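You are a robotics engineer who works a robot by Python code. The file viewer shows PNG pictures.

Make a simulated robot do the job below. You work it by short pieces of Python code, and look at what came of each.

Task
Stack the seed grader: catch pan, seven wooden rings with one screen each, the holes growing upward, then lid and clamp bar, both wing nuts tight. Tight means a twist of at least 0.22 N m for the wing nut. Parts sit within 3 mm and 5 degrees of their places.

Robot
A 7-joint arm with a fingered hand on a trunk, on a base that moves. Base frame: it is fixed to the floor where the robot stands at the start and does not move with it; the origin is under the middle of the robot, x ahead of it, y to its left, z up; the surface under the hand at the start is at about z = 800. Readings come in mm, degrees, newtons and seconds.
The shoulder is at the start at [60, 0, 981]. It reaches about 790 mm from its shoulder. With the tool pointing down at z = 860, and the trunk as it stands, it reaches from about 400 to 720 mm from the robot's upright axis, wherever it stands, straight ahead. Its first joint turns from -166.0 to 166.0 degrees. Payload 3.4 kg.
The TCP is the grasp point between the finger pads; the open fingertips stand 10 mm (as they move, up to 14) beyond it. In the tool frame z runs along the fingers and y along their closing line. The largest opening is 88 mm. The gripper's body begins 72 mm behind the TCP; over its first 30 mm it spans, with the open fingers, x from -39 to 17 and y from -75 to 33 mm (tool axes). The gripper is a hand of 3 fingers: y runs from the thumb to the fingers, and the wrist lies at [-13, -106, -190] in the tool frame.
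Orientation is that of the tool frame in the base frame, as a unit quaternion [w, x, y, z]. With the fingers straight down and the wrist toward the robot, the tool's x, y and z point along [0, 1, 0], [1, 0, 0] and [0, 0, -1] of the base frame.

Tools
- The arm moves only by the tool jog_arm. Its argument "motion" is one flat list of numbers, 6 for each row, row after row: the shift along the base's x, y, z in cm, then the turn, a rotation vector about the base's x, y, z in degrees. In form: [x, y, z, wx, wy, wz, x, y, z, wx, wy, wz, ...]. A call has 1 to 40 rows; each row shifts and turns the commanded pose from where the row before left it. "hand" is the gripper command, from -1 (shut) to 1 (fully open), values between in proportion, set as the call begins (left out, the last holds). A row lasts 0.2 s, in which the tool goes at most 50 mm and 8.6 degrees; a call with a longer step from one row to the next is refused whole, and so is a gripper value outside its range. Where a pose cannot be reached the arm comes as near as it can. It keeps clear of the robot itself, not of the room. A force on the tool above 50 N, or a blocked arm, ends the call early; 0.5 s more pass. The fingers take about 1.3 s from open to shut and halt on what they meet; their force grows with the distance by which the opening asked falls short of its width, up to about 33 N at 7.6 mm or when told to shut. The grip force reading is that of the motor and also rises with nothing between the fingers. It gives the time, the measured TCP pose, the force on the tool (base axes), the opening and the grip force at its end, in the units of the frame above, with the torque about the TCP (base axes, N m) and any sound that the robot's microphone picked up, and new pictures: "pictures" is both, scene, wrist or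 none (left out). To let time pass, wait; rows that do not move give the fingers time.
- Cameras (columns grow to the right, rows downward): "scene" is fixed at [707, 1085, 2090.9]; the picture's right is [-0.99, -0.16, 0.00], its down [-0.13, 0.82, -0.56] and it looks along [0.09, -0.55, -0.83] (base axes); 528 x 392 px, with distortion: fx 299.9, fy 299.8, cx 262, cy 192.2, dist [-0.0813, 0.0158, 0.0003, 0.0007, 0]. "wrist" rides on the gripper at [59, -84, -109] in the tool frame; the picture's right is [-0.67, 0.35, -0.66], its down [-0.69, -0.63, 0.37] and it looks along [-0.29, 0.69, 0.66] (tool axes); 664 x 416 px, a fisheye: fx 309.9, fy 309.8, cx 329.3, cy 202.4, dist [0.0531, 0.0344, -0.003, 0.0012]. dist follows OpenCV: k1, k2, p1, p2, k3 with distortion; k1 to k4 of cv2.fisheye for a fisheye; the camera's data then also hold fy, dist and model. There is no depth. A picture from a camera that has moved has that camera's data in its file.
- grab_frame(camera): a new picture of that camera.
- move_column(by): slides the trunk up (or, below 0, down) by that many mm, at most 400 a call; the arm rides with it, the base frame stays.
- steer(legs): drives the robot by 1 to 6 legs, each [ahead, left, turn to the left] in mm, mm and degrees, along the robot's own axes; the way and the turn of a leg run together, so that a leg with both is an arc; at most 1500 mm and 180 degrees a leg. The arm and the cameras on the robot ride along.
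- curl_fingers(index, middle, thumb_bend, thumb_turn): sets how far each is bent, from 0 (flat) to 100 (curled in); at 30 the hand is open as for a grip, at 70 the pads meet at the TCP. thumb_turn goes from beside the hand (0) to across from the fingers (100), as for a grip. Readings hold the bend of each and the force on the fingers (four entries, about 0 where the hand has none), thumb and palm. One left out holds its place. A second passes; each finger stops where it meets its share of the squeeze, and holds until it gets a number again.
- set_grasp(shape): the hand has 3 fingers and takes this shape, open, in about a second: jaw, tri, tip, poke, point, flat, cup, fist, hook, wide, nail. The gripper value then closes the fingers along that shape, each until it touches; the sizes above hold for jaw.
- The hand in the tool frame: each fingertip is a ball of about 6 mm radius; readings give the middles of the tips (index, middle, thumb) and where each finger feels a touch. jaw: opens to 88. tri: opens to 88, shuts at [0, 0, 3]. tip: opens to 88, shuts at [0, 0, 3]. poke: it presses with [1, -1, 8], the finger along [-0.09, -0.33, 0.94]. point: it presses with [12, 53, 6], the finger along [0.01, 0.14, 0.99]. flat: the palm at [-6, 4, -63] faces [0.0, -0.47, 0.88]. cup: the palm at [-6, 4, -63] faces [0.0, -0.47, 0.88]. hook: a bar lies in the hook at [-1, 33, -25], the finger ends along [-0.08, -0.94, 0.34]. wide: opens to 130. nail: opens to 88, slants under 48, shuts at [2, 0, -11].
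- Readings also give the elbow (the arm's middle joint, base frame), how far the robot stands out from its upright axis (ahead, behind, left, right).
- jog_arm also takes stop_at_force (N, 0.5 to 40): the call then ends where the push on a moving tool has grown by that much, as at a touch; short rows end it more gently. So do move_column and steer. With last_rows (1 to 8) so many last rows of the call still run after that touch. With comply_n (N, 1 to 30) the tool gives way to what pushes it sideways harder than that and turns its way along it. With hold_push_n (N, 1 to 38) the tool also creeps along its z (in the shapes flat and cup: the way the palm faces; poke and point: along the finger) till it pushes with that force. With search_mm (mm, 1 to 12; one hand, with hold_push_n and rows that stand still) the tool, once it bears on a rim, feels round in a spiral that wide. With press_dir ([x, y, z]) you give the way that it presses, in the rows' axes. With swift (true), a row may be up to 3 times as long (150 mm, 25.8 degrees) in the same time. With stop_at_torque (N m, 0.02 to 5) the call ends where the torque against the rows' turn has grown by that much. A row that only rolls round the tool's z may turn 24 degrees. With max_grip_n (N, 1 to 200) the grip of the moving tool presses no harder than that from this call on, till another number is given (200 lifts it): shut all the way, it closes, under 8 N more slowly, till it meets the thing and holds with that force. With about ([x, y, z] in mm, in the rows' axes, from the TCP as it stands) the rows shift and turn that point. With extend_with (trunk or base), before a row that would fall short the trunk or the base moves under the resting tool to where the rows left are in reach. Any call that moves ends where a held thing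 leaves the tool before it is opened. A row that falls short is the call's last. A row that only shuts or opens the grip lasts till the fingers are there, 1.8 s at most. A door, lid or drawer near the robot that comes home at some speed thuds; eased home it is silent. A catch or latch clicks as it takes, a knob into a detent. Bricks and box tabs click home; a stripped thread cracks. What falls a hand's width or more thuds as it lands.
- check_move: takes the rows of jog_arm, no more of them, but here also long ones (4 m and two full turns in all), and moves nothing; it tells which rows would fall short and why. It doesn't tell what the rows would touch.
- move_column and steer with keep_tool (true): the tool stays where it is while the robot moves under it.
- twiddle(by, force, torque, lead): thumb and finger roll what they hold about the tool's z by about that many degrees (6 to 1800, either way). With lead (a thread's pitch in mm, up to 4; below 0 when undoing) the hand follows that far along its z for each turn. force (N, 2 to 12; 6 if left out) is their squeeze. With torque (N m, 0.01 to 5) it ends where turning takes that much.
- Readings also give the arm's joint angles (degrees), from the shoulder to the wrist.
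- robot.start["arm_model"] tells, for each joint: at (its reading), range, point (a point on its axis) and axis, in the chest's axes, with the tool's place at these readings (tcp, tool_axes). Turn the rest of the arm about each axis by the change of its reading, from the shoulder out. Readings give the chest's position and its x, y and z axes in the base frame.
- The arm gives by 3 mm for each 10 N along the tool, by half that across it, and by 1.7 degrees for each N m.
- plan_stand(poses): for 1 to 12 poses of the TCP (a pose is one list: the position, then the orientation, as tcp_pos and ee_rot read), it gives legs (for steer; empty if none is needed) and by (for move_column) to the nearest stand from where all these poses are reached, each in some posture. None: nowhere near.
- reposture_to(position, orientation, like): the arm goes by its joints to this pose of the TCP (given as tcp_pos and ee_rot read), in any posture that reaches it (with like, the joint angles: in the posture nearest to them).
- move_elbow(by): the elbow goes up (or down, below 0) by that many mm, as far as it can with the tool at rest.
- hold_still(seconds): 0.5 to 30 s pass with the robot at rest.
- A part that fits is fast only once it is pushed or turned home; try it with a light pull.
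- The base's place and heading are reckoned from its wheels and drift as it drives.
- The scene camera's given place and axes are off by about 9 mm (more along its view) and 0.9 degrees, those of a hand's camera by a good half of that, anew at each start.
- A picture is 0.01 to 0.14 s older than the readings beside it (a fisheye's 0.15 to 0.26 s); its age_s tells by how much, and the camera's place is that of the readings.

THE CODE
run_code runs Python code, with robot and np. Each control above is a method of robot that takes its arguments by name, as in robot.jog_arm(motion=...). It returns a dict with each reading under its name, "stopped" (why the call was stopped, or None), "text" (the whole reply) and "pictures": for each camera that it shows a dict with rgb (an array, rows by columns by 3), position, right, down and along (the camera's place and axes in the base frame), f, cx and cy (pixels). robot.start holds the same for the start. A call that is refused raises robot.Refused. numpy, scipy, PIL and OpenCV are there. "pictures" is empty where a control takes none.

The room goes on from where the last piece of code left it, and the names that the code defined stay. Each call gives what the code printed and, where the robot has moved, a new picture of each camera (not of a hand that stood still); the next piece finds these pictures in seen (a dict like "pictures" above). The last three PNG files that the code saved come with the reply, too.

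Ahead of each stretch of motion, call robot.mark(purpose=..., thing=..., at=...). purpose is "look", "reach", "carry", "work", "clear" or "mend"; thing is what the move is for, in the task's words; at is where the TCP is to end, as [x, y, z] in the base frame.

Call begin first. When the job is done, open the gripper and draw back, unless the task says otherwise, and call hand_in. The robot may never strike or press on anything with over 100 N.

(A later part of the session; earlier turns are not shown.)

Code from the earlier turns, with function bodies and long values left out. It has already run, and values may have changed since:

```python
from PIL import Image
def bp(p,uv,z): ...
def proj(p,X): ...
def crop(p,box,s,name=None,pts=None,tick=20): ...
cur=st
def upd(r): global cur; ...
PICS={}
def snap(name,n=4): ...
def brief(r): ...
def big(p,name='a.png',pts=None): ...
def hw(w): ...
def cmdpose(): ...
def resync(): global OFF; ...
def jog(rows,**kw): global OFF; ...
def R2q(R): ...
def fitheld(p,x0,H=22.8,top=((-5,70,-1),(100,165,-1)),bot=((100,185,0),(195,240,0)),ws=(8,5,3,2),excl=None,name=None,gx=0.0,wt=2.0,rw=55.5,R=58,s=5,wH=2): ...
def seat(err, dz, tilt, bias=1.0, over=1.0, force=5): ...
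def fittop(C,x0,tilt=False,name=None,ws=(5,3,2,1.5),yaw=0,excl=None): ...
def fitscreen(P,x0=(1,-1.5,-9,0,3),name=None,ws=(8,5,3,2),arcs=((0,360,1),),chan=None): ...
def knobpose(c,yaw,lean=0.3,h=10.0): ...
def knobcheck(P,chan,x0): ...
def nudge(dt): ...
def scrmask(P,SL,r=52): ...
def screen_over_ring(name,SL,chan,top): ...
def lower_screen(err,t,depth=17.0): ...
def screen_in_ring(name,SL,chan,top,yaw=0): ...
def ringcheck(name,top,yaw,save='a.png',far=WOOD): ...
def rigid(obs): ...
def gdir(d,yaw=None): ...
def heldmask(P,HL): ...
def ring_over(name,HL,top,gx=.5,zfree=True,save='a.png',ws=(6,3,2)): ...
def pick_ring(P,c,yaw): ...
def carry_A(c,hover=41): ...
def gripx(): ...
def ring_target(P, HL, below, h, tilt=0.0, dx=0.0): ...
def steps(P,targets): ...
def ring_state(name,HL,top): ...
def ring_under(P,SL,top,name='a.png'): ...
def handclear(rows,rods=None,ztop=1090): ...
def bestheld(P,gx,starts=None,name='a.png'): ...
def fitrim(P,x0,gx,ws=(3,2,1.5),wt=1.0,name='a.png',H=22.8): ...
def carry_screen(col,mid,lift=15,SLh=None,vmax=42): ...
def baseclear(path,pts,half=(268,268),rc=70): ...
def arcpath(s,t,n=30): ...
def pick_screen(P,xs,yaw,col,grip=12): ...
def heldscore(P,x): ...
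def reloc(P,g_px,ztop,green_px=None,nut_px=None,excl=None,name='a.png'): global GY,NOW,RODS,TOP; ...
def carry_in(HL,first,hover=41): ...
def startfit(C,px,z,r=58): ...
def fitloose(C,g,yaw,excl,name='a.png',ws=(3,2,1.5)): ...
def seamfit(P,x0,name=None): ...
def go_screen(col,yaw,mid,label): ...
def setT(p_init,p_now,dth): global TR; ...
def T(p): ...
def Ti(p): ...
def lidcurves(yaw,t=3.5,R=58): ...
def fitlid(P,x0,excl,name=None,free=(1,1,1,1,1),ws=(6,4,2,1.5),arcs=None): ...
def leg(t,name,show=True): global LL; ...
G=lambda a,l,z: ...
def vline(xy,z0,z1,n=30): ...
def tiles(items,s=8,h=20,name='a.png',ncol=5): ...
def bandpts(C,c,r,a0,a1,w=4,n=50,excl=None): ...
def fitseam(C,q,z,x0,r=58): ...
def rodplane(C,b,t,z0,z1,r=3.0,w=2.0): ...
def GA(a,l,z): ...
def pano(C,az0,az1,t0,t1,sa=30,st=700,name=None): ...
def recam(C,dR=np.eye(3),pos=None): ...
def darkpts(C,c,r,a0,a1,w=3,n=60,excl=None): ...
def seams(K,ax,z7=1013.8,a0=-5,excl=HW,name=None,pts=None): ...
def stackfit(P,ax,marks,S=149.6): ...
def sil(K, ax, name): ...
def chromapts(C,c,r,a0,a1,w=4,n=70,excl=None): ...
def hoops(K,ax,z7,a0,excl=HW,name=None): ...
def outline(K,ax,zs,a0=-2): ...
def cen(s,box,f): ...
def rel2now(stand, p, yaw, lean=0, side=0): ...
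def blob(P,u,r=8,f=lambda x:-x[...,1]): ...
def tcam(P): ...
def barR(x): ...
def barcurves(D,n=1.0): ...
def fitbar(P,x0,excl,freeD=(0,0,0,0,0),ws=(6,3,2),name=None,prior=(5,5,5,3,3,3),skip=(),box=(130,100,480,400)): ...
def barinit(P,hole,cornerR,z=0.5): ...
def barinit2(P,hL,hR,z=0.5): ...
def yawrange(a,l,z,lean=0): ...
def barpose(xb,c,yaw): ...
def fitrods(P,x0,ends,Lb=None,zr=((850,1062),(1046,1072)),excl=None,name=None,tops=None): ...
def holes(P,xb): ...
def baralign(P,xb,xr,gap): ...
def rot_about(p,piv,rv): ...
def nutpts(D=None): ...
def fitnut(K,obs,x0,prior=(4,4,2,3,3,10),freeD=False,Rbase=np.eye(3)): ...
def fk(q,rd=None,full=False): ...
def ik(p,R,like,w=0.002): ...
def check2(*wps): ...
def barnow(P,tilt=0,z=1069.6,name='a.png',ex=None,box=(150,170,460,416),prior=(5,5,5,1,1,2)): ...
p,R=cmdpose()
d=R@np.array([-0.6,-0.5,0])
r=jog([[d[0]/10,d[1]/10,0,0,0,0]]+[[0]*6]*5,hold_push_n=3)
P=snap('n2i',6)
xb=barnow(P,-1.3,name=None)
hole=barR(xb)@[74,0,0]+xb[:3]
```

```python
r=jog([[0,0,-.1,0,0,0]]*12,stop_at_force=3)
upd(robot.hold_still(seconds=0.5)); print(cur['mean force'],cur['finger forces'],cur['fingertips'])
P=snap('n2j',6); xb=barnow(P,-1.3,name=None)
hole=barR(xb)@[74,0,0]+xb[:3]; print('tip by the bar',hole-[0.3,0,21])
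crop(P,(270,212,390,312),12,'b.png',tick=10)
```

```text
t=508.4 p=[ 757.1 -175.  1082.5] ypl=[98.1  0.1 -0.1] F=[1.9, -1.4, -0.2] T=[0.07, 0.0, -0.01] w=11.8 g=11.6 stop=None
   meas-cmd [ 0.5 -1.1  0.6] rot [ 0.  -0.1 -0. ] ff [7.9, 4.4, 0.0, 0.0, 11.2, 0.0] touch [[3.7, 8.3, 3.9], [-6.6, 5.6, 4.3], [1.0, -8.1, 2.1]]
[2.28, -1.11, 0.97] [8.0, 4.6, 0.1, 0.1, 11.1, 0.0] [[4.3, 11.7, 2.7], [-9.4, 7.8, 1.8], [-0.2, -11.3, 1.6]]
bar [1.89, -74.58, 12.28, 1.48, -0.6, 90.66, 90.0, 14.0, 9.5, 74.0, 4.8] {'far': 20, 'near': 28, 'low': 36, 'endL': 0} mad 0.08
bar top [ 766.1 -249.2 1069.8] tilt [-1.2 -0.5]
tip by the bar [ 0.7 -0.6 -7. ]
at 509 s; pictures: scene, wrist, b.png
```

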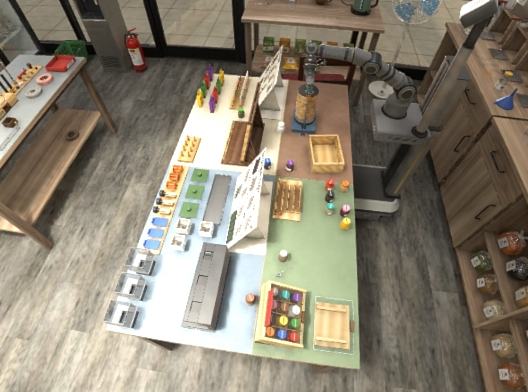

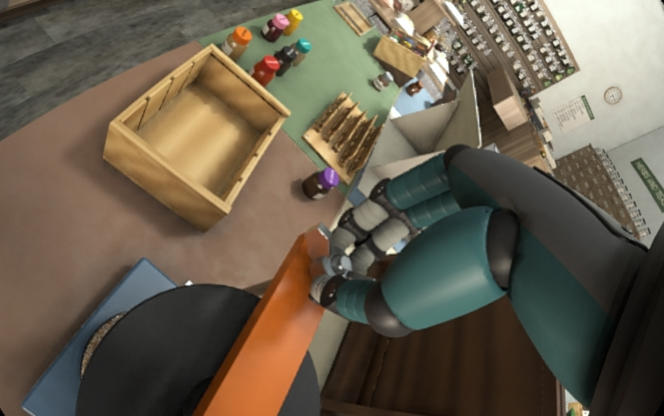

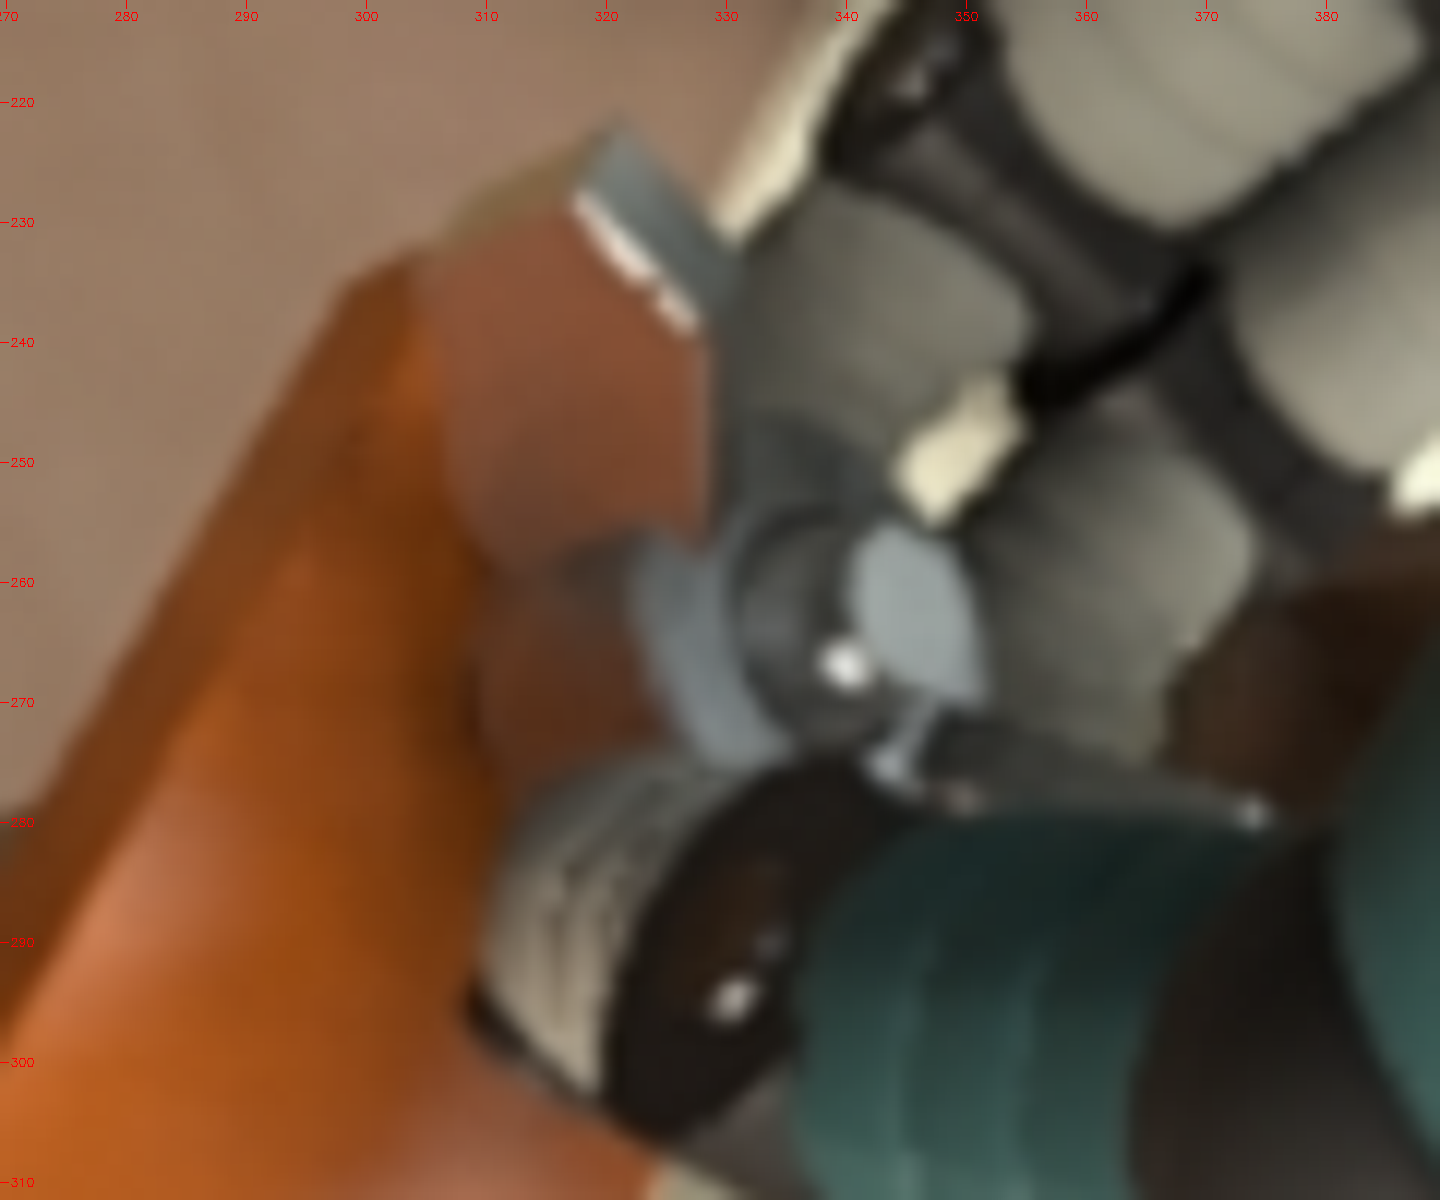

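```python
r=jog([[.06,-.03,-.05,0,0,0]]+[[0,0,-.07,0,0,0]]*7,stop_at_force=3)
upd(robot.hold_still(seconds=0.5)); print(cur['mean force'],cur['finger forces'],cur['fingertips'],cur['touch'])
P=snap('n2k',6); xb=barnow(P,-1.3,name=None)
hole=barR(xb)@[74,0,0]+xb[:3]; print('hole top',hole)
crop(P,(270,212,390,312),12,'b.png',tick=10)
```

```text
t=510.1 p=[ 757.2 -175.3 1082.2] ypl=[98.1  0.1 -0. ] F=[-0.6, -0.2, 0.1] T=[0.03, 0.03, -0.01] w=12.0 g=12.1 stop=stopped in row 4: the force on the tool changed by as much as was asked; the commanded pose now lies on the row's line, as far along as the tool got
   meas-cmd [ 0.  -1.1  5.7] rot [0. 0. 0.] ff [9.8, 4.6, 0.1, 0.0, 11.1, 0.0] touch [[3.9, 9.2, 2.8], [-5.7, 5.9, 3.7], [0.2, -8.3, 2.2]]
time_s: 510.1
tcp_pos: [757.2, -175.3, 1082.2]
ee_rot: [0.0, -0.071, 0.997, 0.001]
contact_force: [-0.6, -0.2, 0.1]
torque: [0.03, 0.03, -0.01]
grip_width: 12.0
grasp_force: 12.1
shape: wide
bend: [64.0, 69.0, 63.0, 100.0]
finger forces: [9.8, 4.6, 0.1, 0.0, 11.1, 0.0]
fingertips: [[4.3, 11.7, 2.7], [-8.6, 7.5, 2.4], [-0.2, -11.3, 1.6]]
touch: [[3.9, 9.2, 2.8], [-5.7, 5.9, 3.7], [0.2, -8.3, 2.2]]
joint angles: [-8.2, 50.5, -23.8, 43.1, 55.0, 93.8, -96.7]
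elbow: [473.9, -294.8, 1242.5]
joints allow a turn about the tool's z of: [180.0, -10.0]
trunk travel left (down, up): [-576.0, 14.0]
robot x, y, heading: [198.3, -350.6, 8.3]
stands out: [630.0, 270.0, 280.0, 277.0]
chest position: [198.6, -350.3, 1102.2]
chest axes: [[0.9894, 0.1455, 0.0], [-0.1455, 0.9894, -0.0006], [-0.0001, 0.0006, 1.0]]
stopped in row 4: the force on the tool changed by as much as was asked; the commanded pose now lies on the row's line, as far along as the tool got
[-1.14, -0.61, 0.26] [9.5, 2.8, 0.0, 0.1, 11.7, 0.0] [[4.3, 11.7, 2.7], [-9.3, 8.2, 1.5], [-0.2, -11.3, 1.6]] [[4.2, 8.8, 3.8], [-5.8, 5.7, 2.8], [0.4, -8.1, 1.9]]
bar [2.09, -74.4, 12.04, 1.53, -0.72, 90.71, 90.0, 14.0, 9.5, 74.0, 4.8] {'far': 21, 'near': 27, 'low': 36, 'endL': 0} mad 0.09
bar top [ 766.1 -249.2 1069.8] tilt [-1.3 -0.5]
hole top [ 1.2 -0.4 13.9]
at 511 s; pictures: scene, wrist, b.png
```

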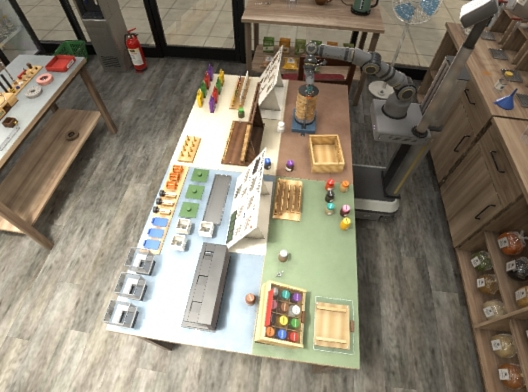

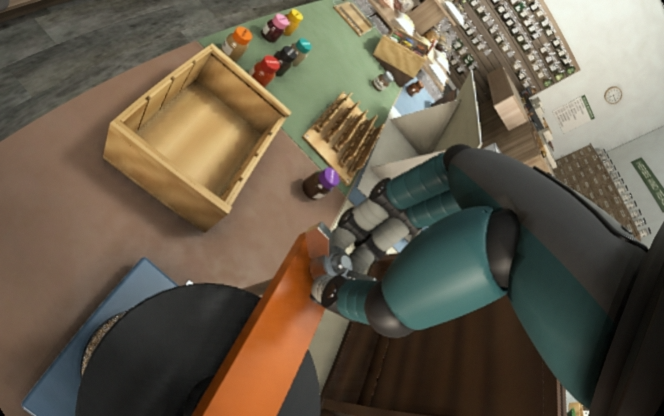

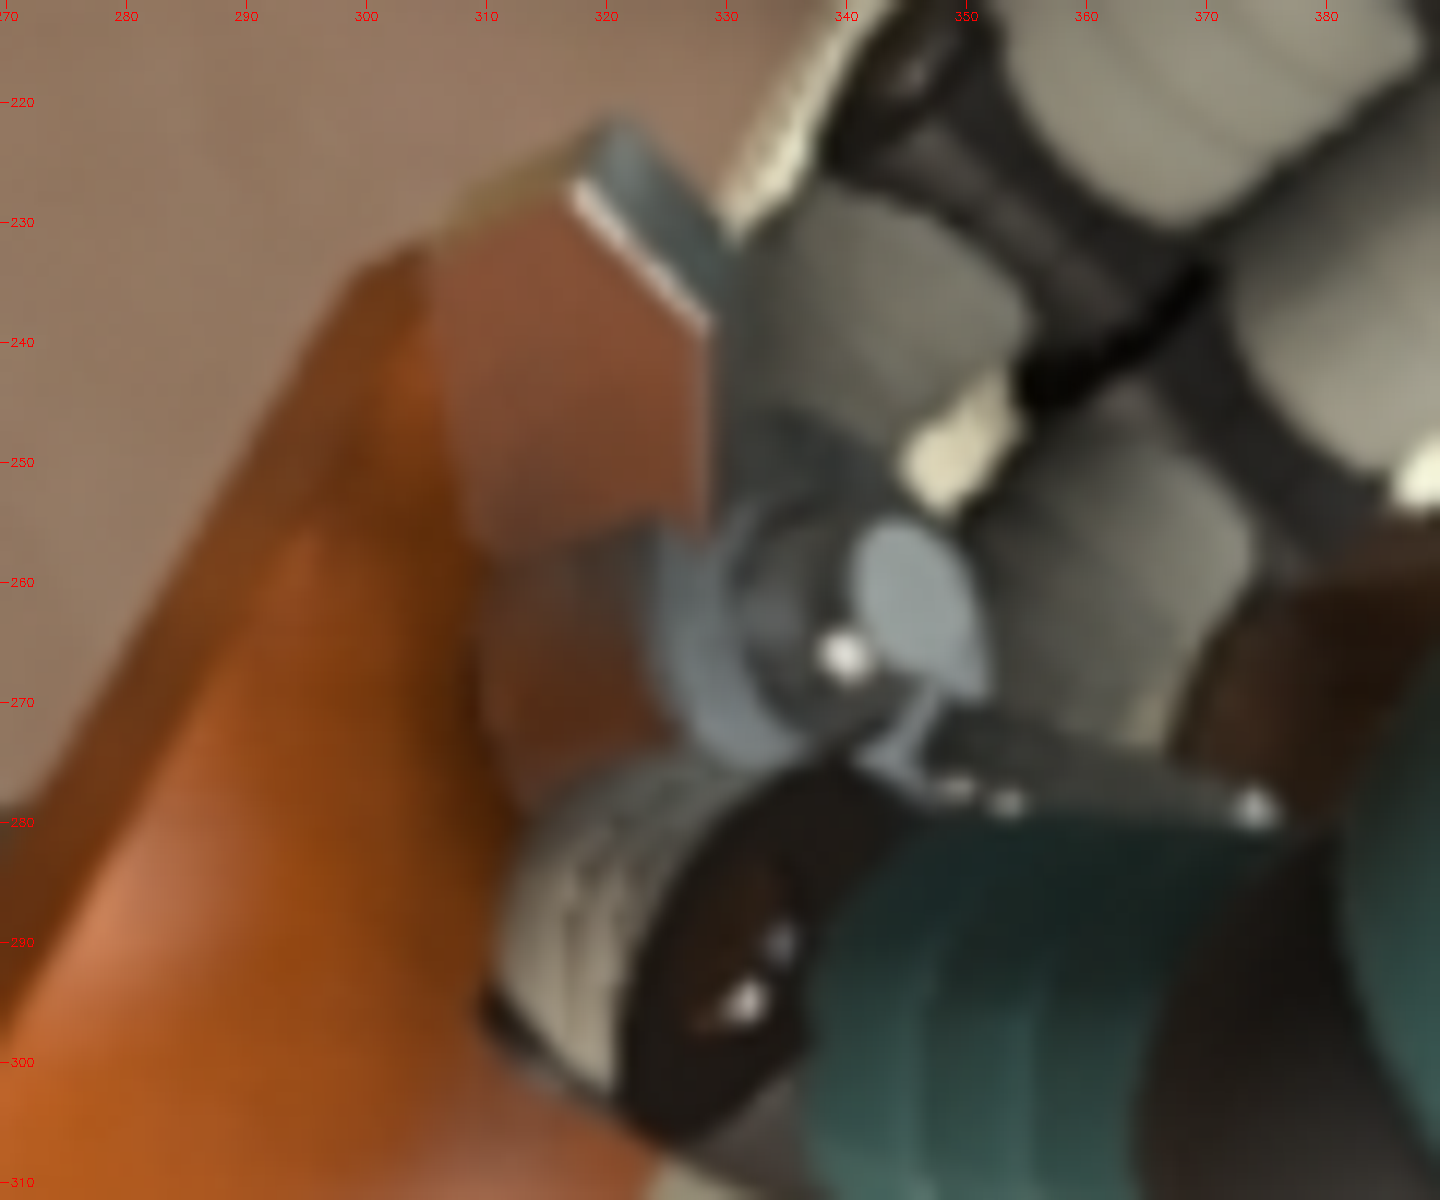

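```python
def turn(deg,step=10,pre=0,axis_tool=(1.0,-0.3,0),**kw):
    p,R=cmdpose(); ab=R@np.array(axis_tool,float); n=int(np.ceil(abs(deg)/step))
    rows=[[0]*6]*pre+[[0,0,0,0,0,deg/n]]*n+[[0]*6]*2
    r=upd(robot.jog_arm(motion=[float(x) for x in np.ravel(rows)],about=[float(v) for v in ab],**kw)); brief(r); resync()
    print('  mean',r.get('mean force'),'ff',r['finger forces'],'tips',r['fingertips'],'q',r['joint angles']); t=r['text'].split('chest axes')[1].split('\n',1); print('  ',t[1] if len(t)>1 else '', {k:v for k,v in r.items() if 'sound' in k or 'hear' in k})
    return r
r=turn(-90,pre=2,hold_push_n=3,stop_at_torque=0.15)
P=snap('n2l',6); xb=barnow(P,-1.3,name='a.png',box=(200,170,520,416))
hole=barR(xb)@[74,0,0]+xb[:3]; print('hole top',hole)
crop(P,(270,212,390,312),12,'b.png',tick=10)
```

```text
t=513.7 p=[ 756.8 -176.3 1081. ] ypl=[ 8.1  0.2 -0.2] F=[-2.8, -0.2, 3.3] T=[-0.02, 0.03, 0.04] w=10.8 g=12.0 stop=None
  mean [-2.76, -0.86, 2.73] ff [8.4, 2.3, 0.0, 0.0, 12.2, 0.1] tips [[4.3, 11.7, 2.7], [-9.3, 8.2, 1.5], [-1.0, -12.8, 2.2]] q [-53.2, 27.3, -54.8, 90.6, 27.6, 37.3, -7.5]
    {}
bar [-69.31, -1.44, 12.14, 0.99, -0.75, 0.46, 90.0, 14.0, 9.5, 74.0, 4.8] {'far': 0, 'near': 57, 'low': 63, 'endL': 14, 'endR': 2} mad 0.07
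bar top [ 764.7 -245.7 1070. ] tilt [-0.9 -1. ]
hole top [ 4.7 -0.8 13.1]
at 514 s; pictures: scene, wrist, a.png, b.png
```

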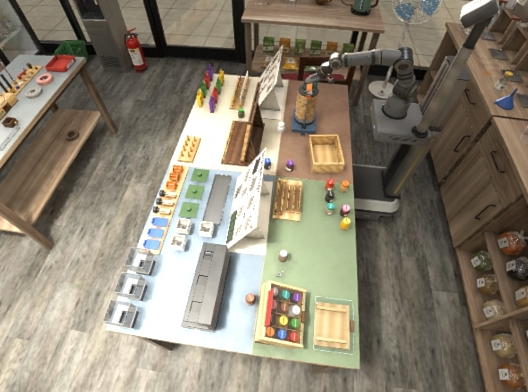

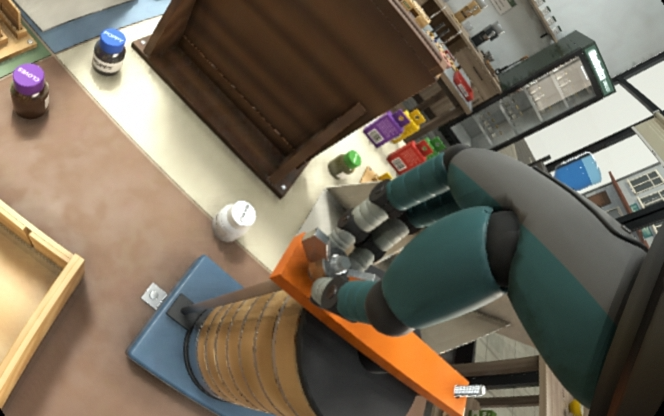

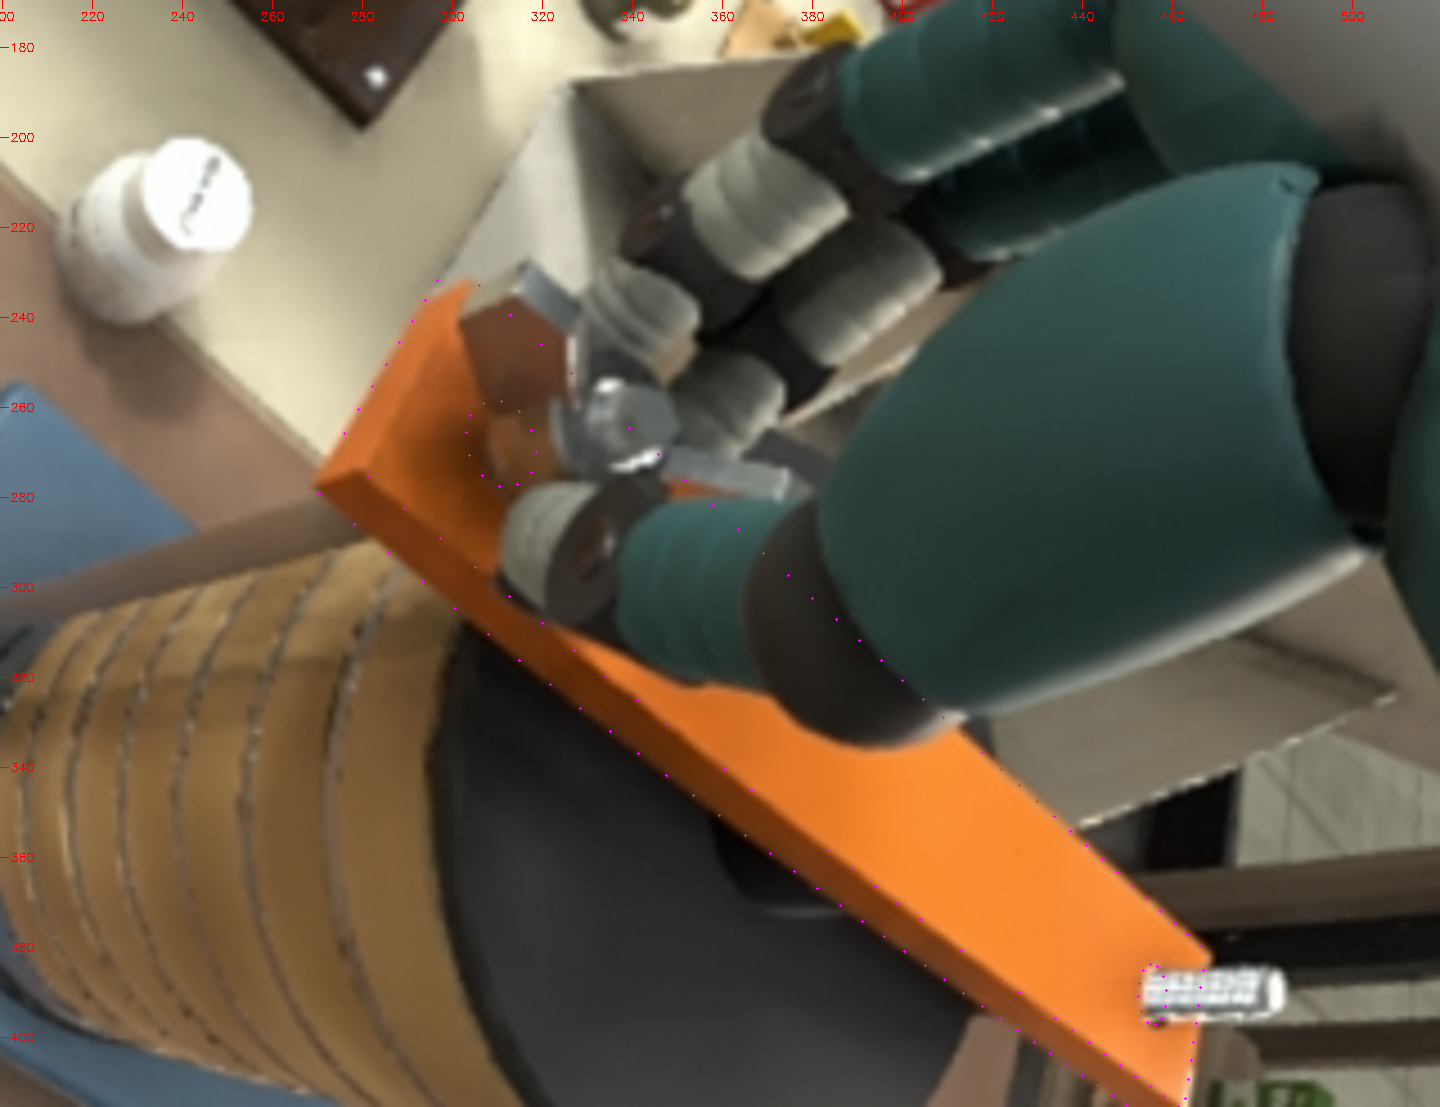

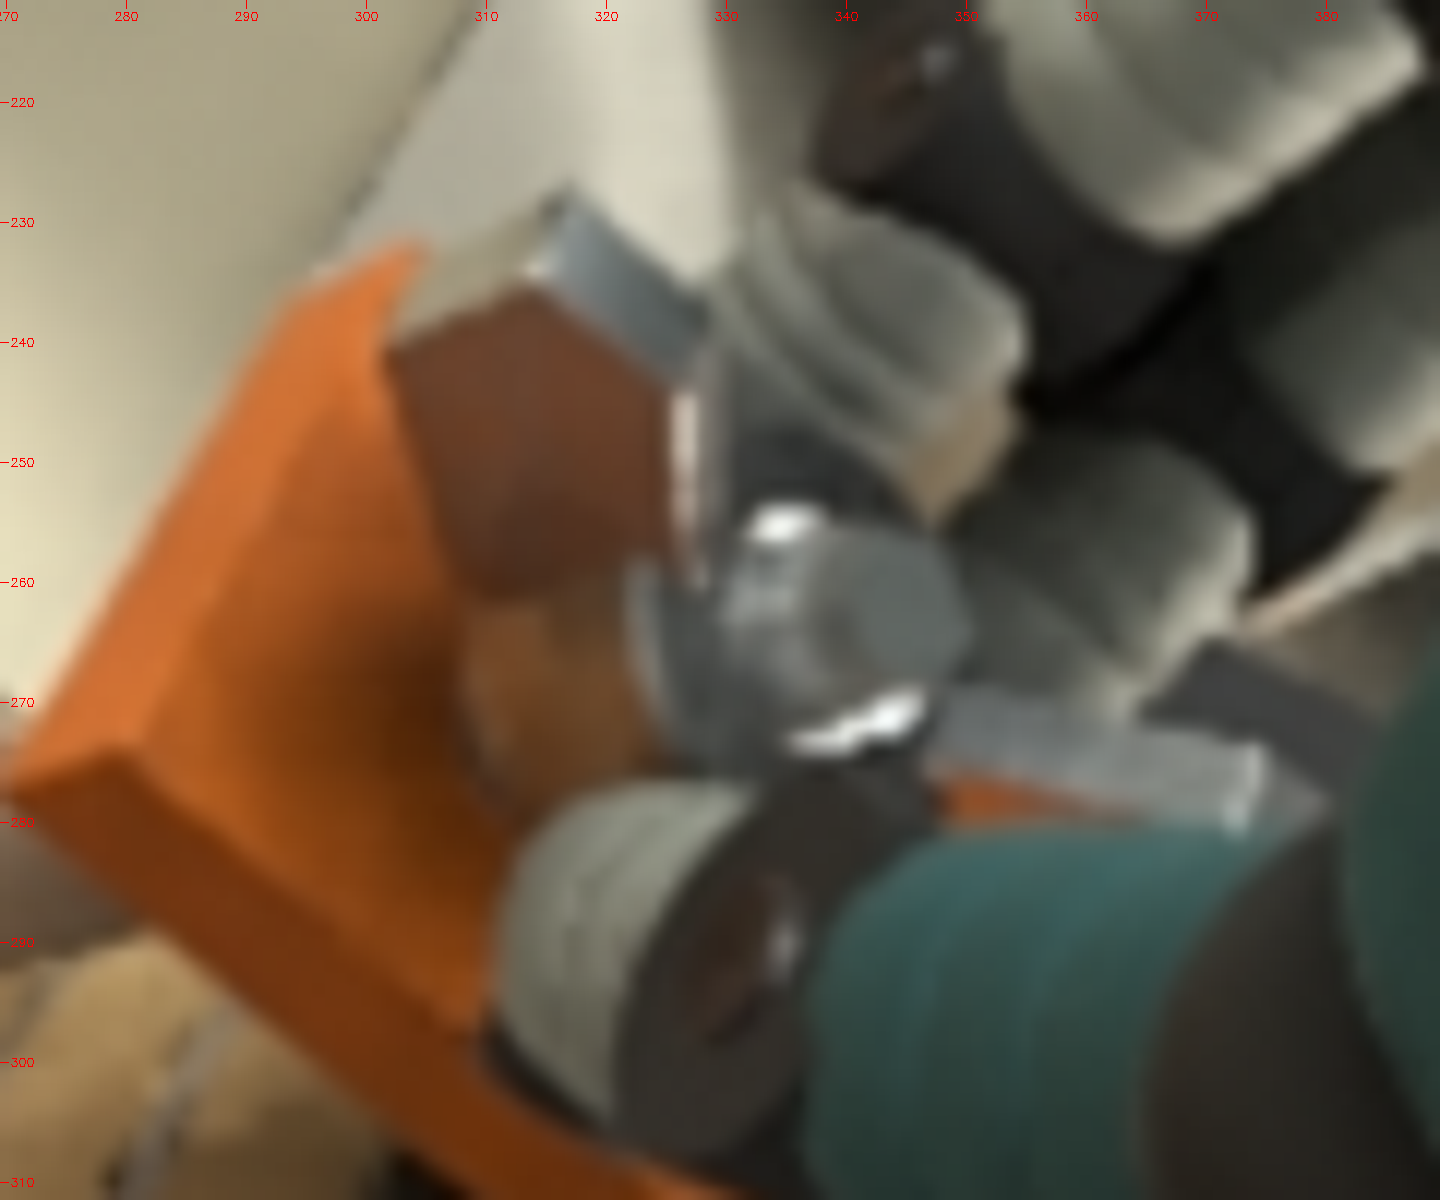

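```python
r=turn(-88,hold_push_n=3,stop_at_torque=0.15,axis_tool=(1.3,-0.6,0))
P=snap('n2m',6); big(P)
crop(P,(270,212,390,312),12,'b.png',tick=10)
```

```text
t=516.5 p=[ 754.8 -174.  1080.5] ypl=[-79.8   0.    0.1] F=[-2.3, 2.5, 2.2] T=[0.02, -0.01, 0.03] w=10.4 g=12.0 stop=None
  mean [-3.59, 2.16, 2.34] ff [9.3, 3.2, 0.0, 0.0, 12.3, 0.1] tips [[4.3, 11.7, 2.7], [-9.0, 7.4, 2.7], [1.5, -13.6, 2.1]] q [-42.0, 65.6, -73.6, 37.4, 25.0, 100.2, 87.2]
    {}
at 516 s; pictures: scene, wrist, a.png, b.png
```

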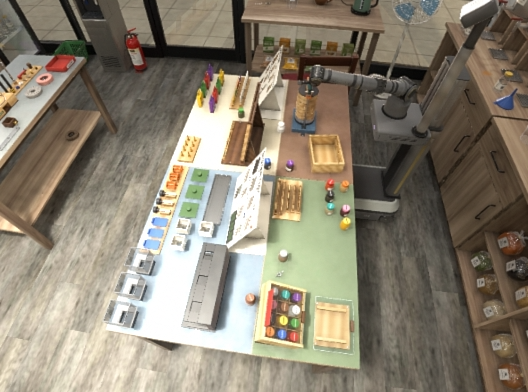

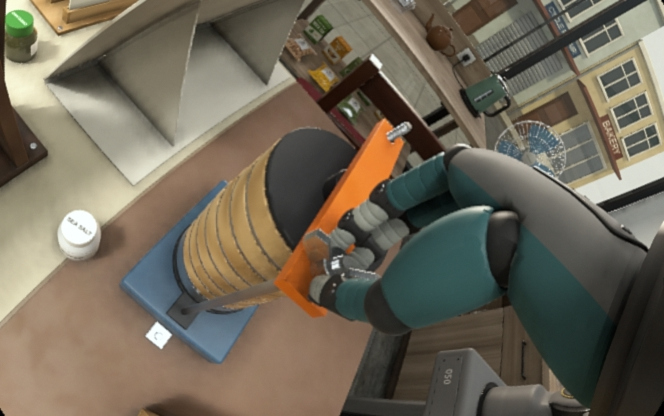

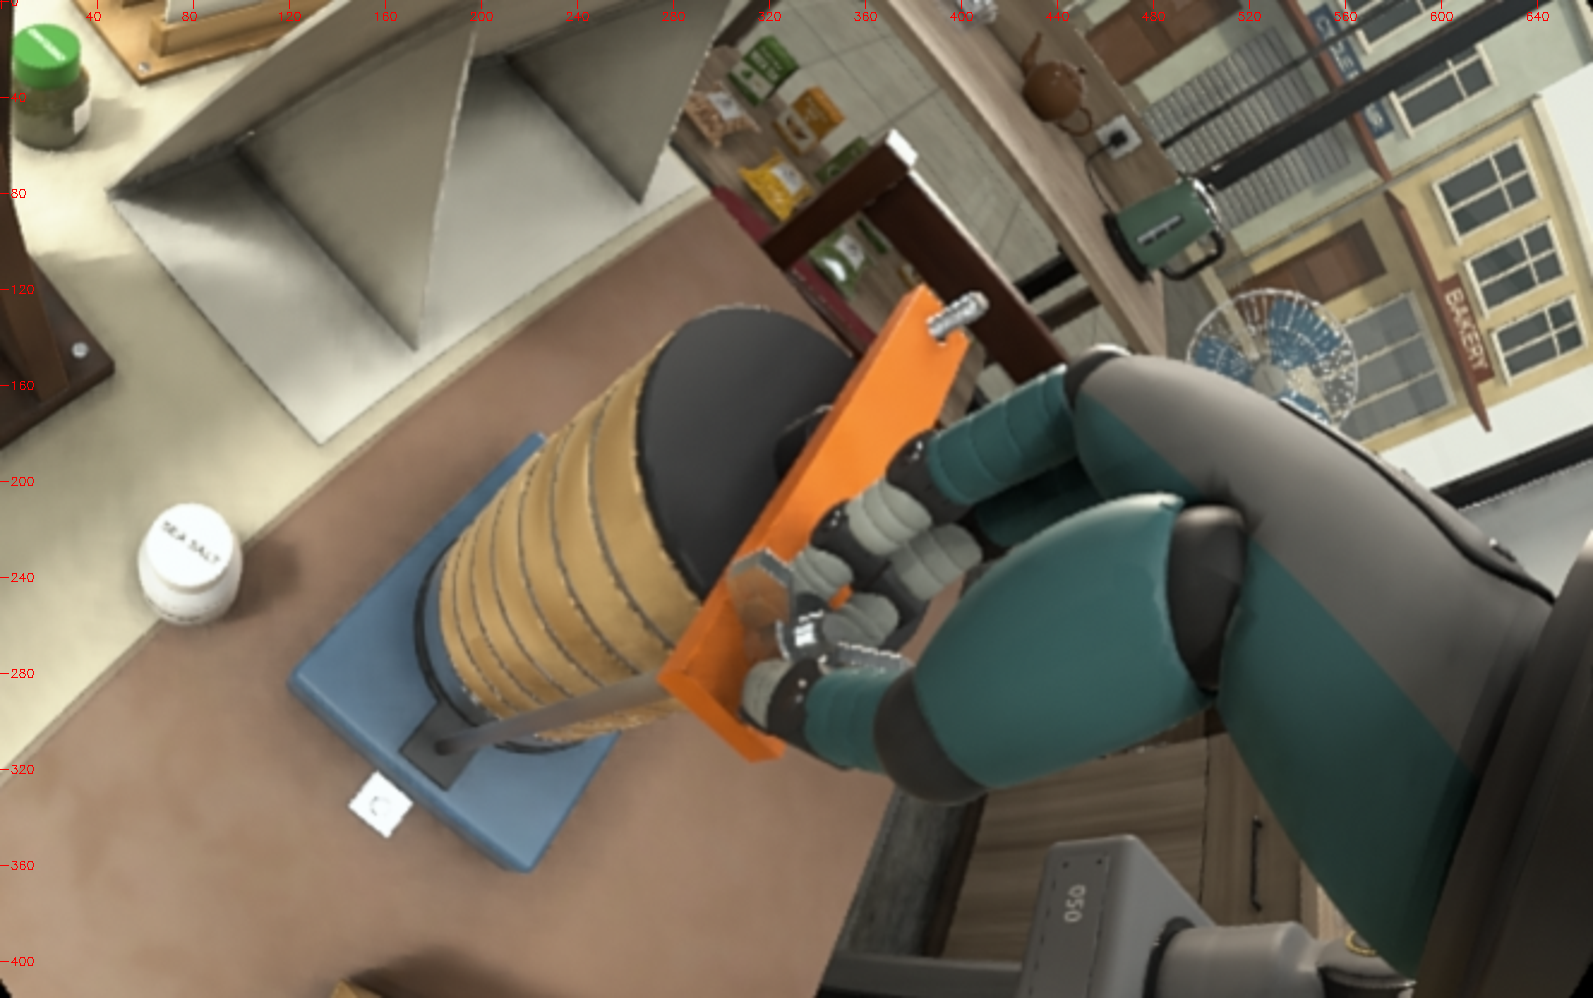

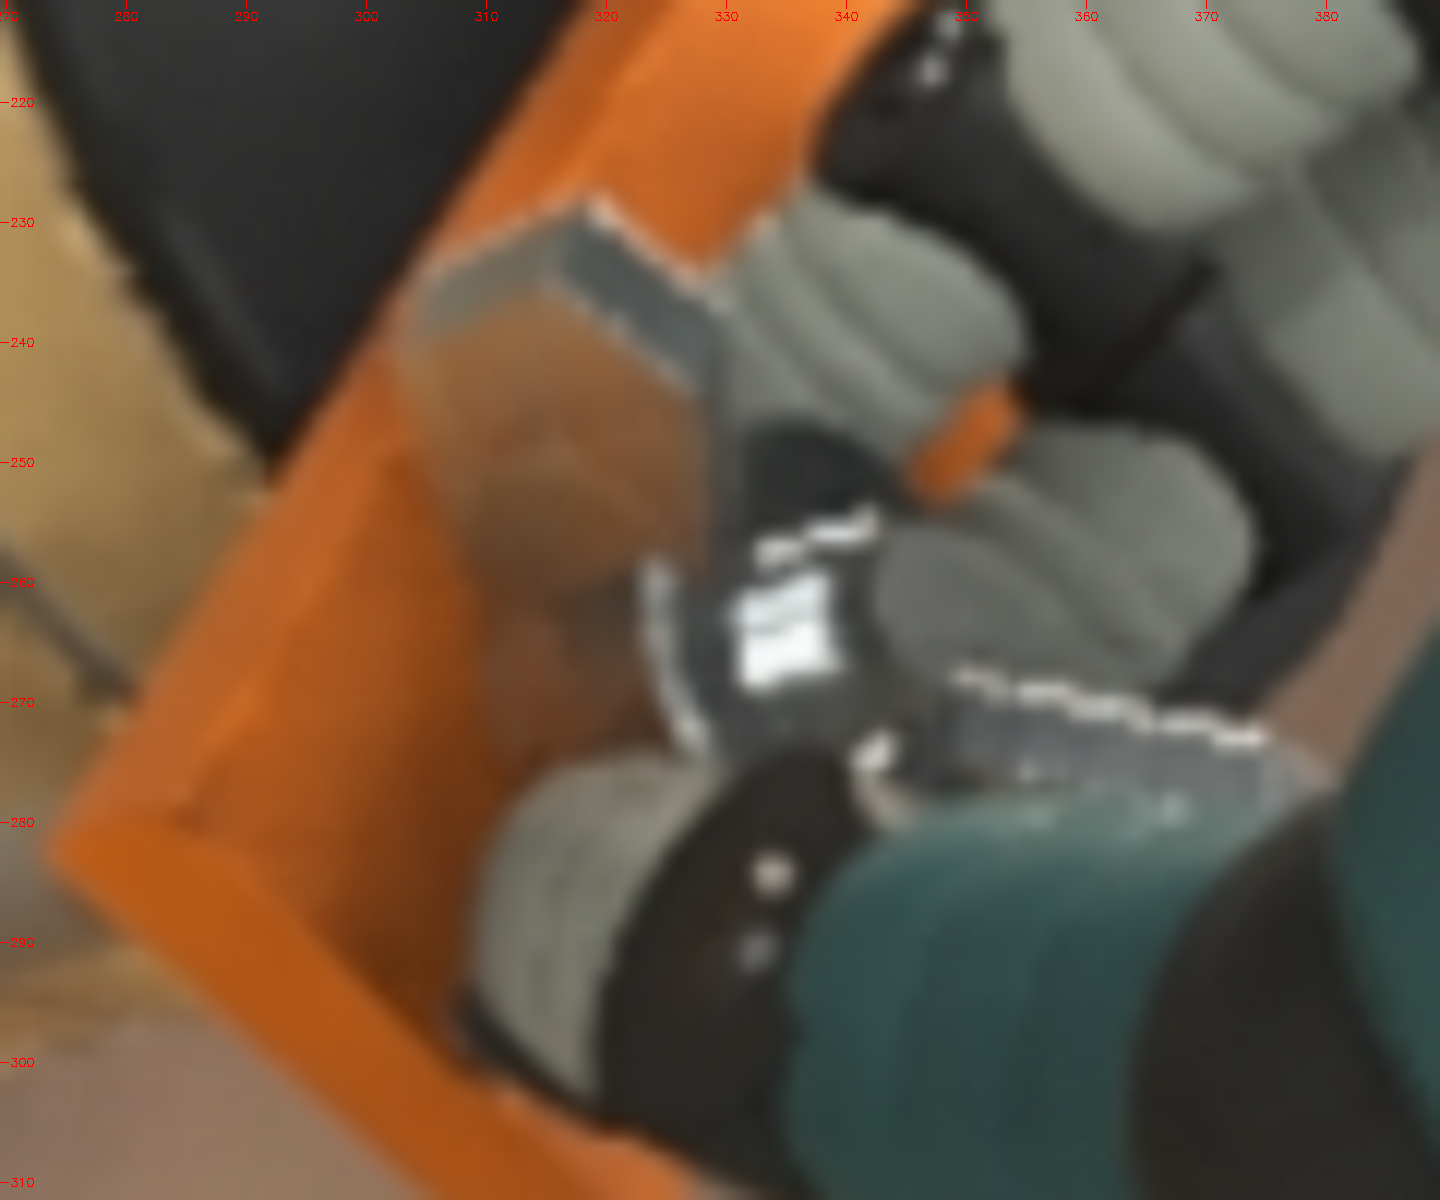

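```python
def rewind(deg,lift=4,w=60,shift=(0,0,0)):
    n=int(np.ceil(abs(deg)/20)); sh=np.array(shift)/10
    rows=[[0,0,0,0,0,0],[0,0,lift/20,0,0,0],[0,0,lift/20,0,0,0]]+[[0,0,0,0,0,deg/n]]*n+[[sh[0],sh[1],sh[2]-lift/10,0,0,0],[0]*6,[0]*6]
    return jog(rows,hand=hw(w))
r=rewind(176,shift=(1.5,-1.0,0)); print(r['joint angles'],r['fingertips'])
P=snap('n2n',6); 
EXO2=[np.array([(280,215),(335,200),(380,160),(470,140),(664,150),(664,416),(470,416),(400,365),(335,365),(282,345),(282,310),(305,300),(300,250)])]
xb=barnow(P,-1.3,ex=EXO2,name=None); print('hole top',barR(xb)@[74,0,0]+xb[:3])
crop(P,(270,205,400,325),11,'b.png',tick=10)
```

```text
t=520.9 p=[ 757.1 -177.6 1078.3] ypl=[96.3 -0.  -0.1] F=[-0.4, 0.8, -0.5] T=[0.02, 0.02, 0.01] w=61.8 g=0.0 stop=None
   meas-cmd [ 0.8 -2.6 -2.2] rot [ 0.  -0.2  0.1] ff [0.0, 0.0, 0.0, 0.1, 0.0, 0.0] touch None
[-5.1, 47.5, -15.3, 47.0, 48.2, 89.5, -95.3] [[5.1, 34.3, 4.0], [-9.3, 35.6, 3.0], [-0.2, -36.8, 2.8]]
bar [-0.88, -71.98, 9.91, 1.41, -0.47, 88.72, 90.0, 14.0, 9.5, 74.0, 4.8] {'far': 10, 'near': 30, 'low': 35, 'endL': 0} mad 0.1
bar top [ 766.1 -249.2 1067.8] tilt [-1.2 -0.5]
hole top [ 0.8  2.  11.4]
at 521 s; pictures: scene, wrist, b.png
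```

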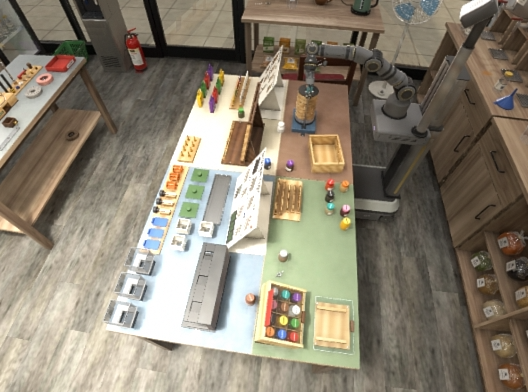

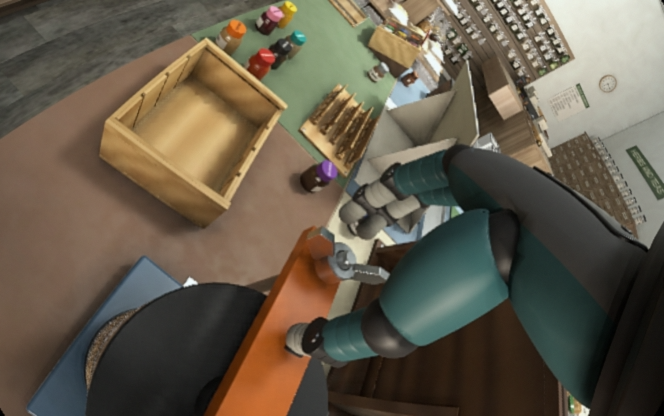

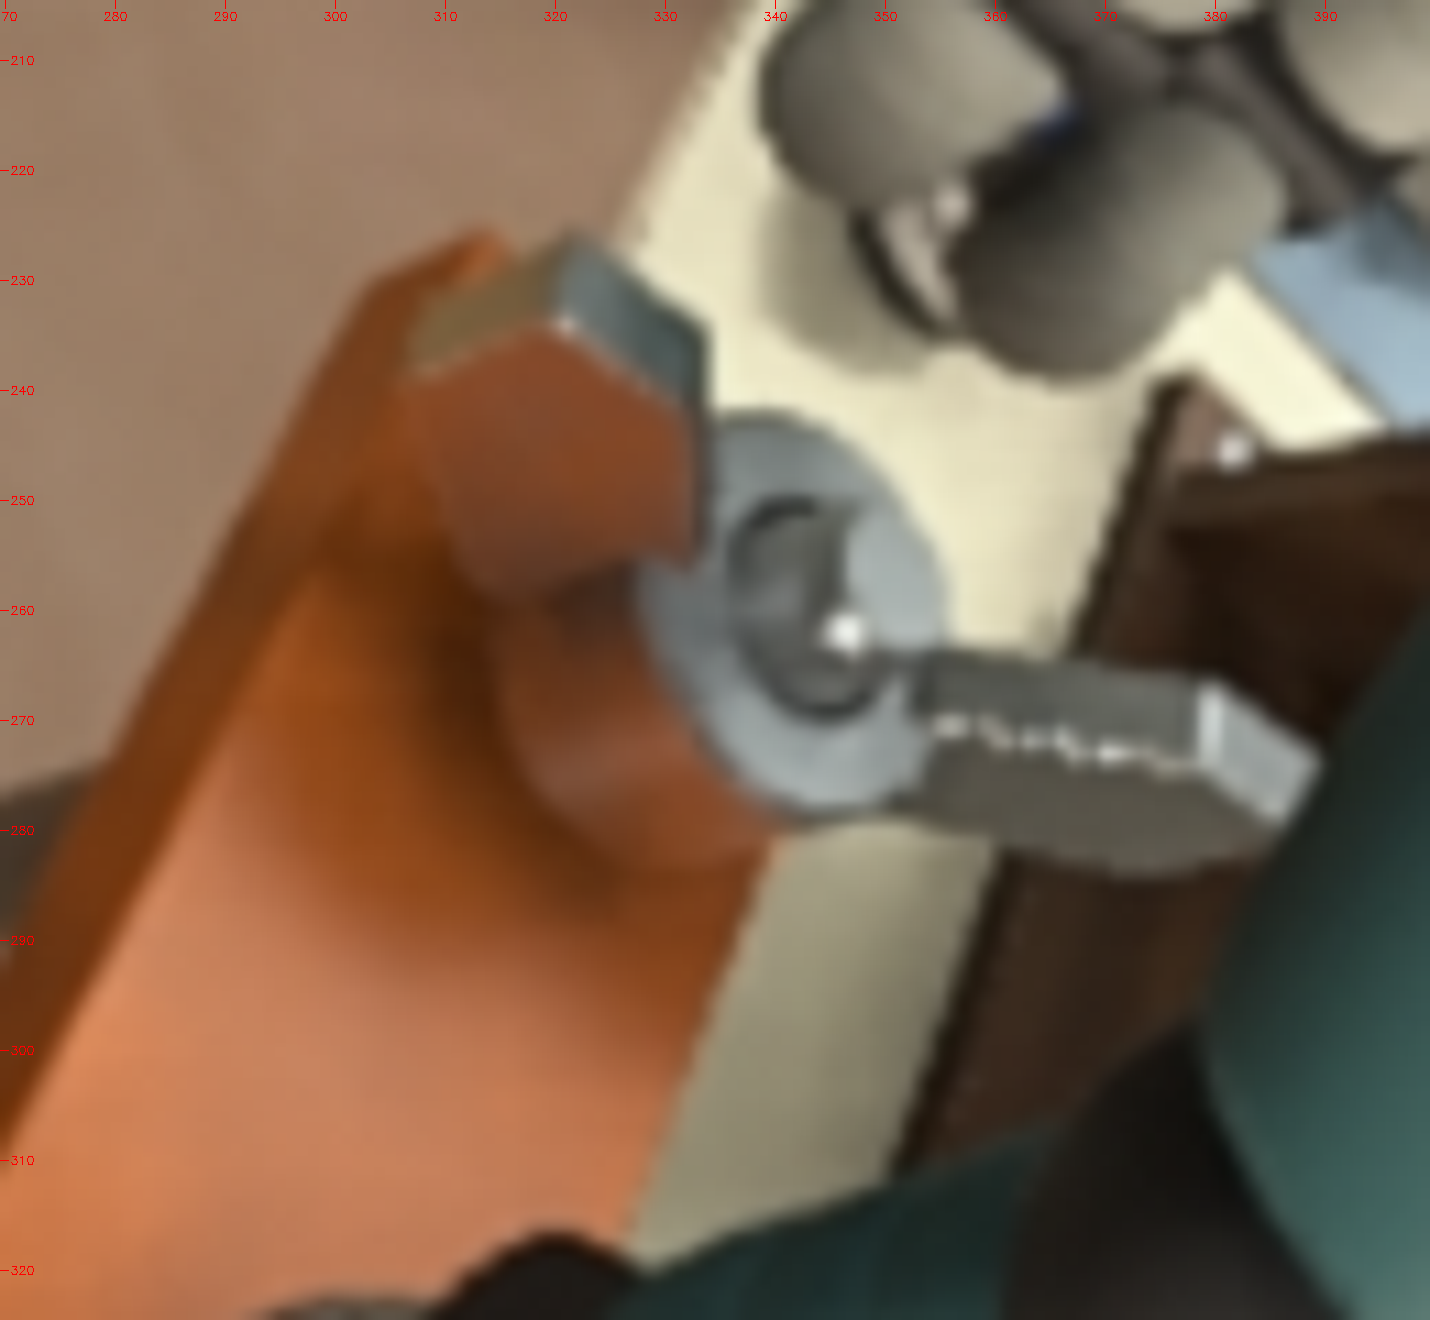

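```python
K=tcam(P)
xn=fitnut(K,{'c':(342.7,260),'Lof':(322,225.5),'Lon':(319.5,233.3),'Lif':(334,234.3),'Lin':(331.7,242),'Rif':(380,266.3),'Rin':(378.5,274),'Rof':(389.7,273.7),'Ron':(386.5,280),'Lln':(306,239.5),'Rln':(373,284.3)},np.array([.5,2,-3,0,0,-10]),prior=(3,3,3,.5,.5,15))
def rodabove(K,xn,uv):
    zs=np.arange(0,14,.1); e=[np.linalg.norm(proj(K,xn[:3]-[0,0,z])-uv) for z in zs]; i=int(np.argmin(e)); return zs[i].round(1),round(e[i],1)
print('rod above hub',rodabove(K,xn,(351,257)))
```

```text
nut [1.84, 0.98, -6.04, 0.27, 0.63, -11.45] rms 0.52
rod above hub (np.float64(5.1), np.float64(0.3))
at 521 s; pictures: none, as the robot has not moved
```

```python
Kk=tcam(PICS['n2k']); xk=np.r_[bp(Kk,[(338,263.5)],-2.0),0,0,0]; print('at first bearing',xk[:3],rodabove(Kk,xk,(345.2,261)))
p,R=cmdpose(); d=R@np.array([0,1.5,-2.5])
r=jog([[*(d/10),0,0,4]]+[[0]*6]*6,hand=-1,max_grip_n=16); print(r.get('mean force'),r['fingertips'])
P=snap('n2o',6); a=crop(P,(290,215,390,305),9,tick=10)
r=jog([[0,0,.06,0,0,0]]*4+[[0]*6]*2,stop_at_force=4); print(r.get('mean force'))
P=snap('n2p',6); b=crop(P,(290,215,390,305),9,tick=10); Image.fromarray(np.hstack([a,b])).save('a.png')
```

```text
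at first bearing [ 1.   0.7 -2. ] (np.float64(4.8), np.float64(0.2))
t=523.0 p=[ 756.1 -175.5 1081.4] ypl=[100.1   0.1  -0.1] F=[-0.4, 1.6, 0.8] T=[0.01, 0.03, -0.01] w=10.4 g=0.4 stop=None
   meas-cmd [-0.  -2.  -1.6] rot [ 0.1 -0.2 -0.1] ff [1.3, 0.5, 0.0, 0.0, 0.4, 0.1] touch [[3.1, 8.4, 3.7], [-5.8, 7.4, 4.2], [0.4, -9.2, 3.1]]
[-0.14, 0.46, 0.1] [[4.9, 12.1, 3.8], [-9.0, 10.4, 3.6], [-0.6, -14.6, 2.9]]
t=524.2 p=[ 756.5 -175.5 1081.3] ypl=[100.1   0.1  -0. ] F=[-2.6, 0.9, -0.5] T=[0.02, 0.01, -0.01] w=6.5 g=15.9 stop=stopped in row 4: the force on the tool changed by as much as was asked; the commanded pose now lies on the row's line, as far along as the tool got
   meas-cmd [ 0.4 -2.  -4.1] rot [ 0.1 -0.1 -0.1] ff [12.8, 6.0, 0.0, 0.0, 15.2, 0.0] touch [[3.8, 8.1, 3.7], [-5.7, 5.9, 2.7], [0.4, -9.3, 3.0]]
time_s: 524.2
tcp_pos: [756.5, -175.5, 1081.3]
ee_rot: [0.0, -0.088, 0.996, 0.001]
contact_force: [-2.6, 0.9, -0.5]
torque: [0.02, 0.01, -0.01]
grip_width: 6.5
grasp_force: 15.9
shape: wide
bend: [64.0, 67.0, 65.0, 100.0]
finger forces: [12.8, 6.0, 0.0, 0.0, 15.2, 0.0]
fingertips: [[5.9, 10.3, 3.3], [-9.3, 8.8, 3.4], [0.2, -12.1, 3.1]]
touch: [[3.8, 8.1, 3.7], [-5.7, 5.9, 2.7], [0.4, -9.3, 3.0]]
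joint angles: [-4.3, 50.6, -14.3, 41.2, 47.9, 93.4, -96.0]
elbow: [476.2, -299.2, 1241.9]
joints allow a turn about the tool's z of: [180.0, 0.0]
trunk travel left (down, up): [-576.0, 14.0]
robot x, y, heading: [198.3, -350.6, 8.3]
stands out: [631.0, 270.0, 280.0, 277.0]
chest position: [198.3, -350.6, 1101.2]
chest axes: [[0.9894, 0.1455, 0.0002], [-0.1455, 0.9894, -0.0009], [-0.0003, 0.0008, 1.0]]
stopped in row 4: the force on the tool changed by as much as was asked; the commanded pose now lies on the row's line, as far along as the tool got
None
at 524 s; pictures: scene, wrist, a.png
```

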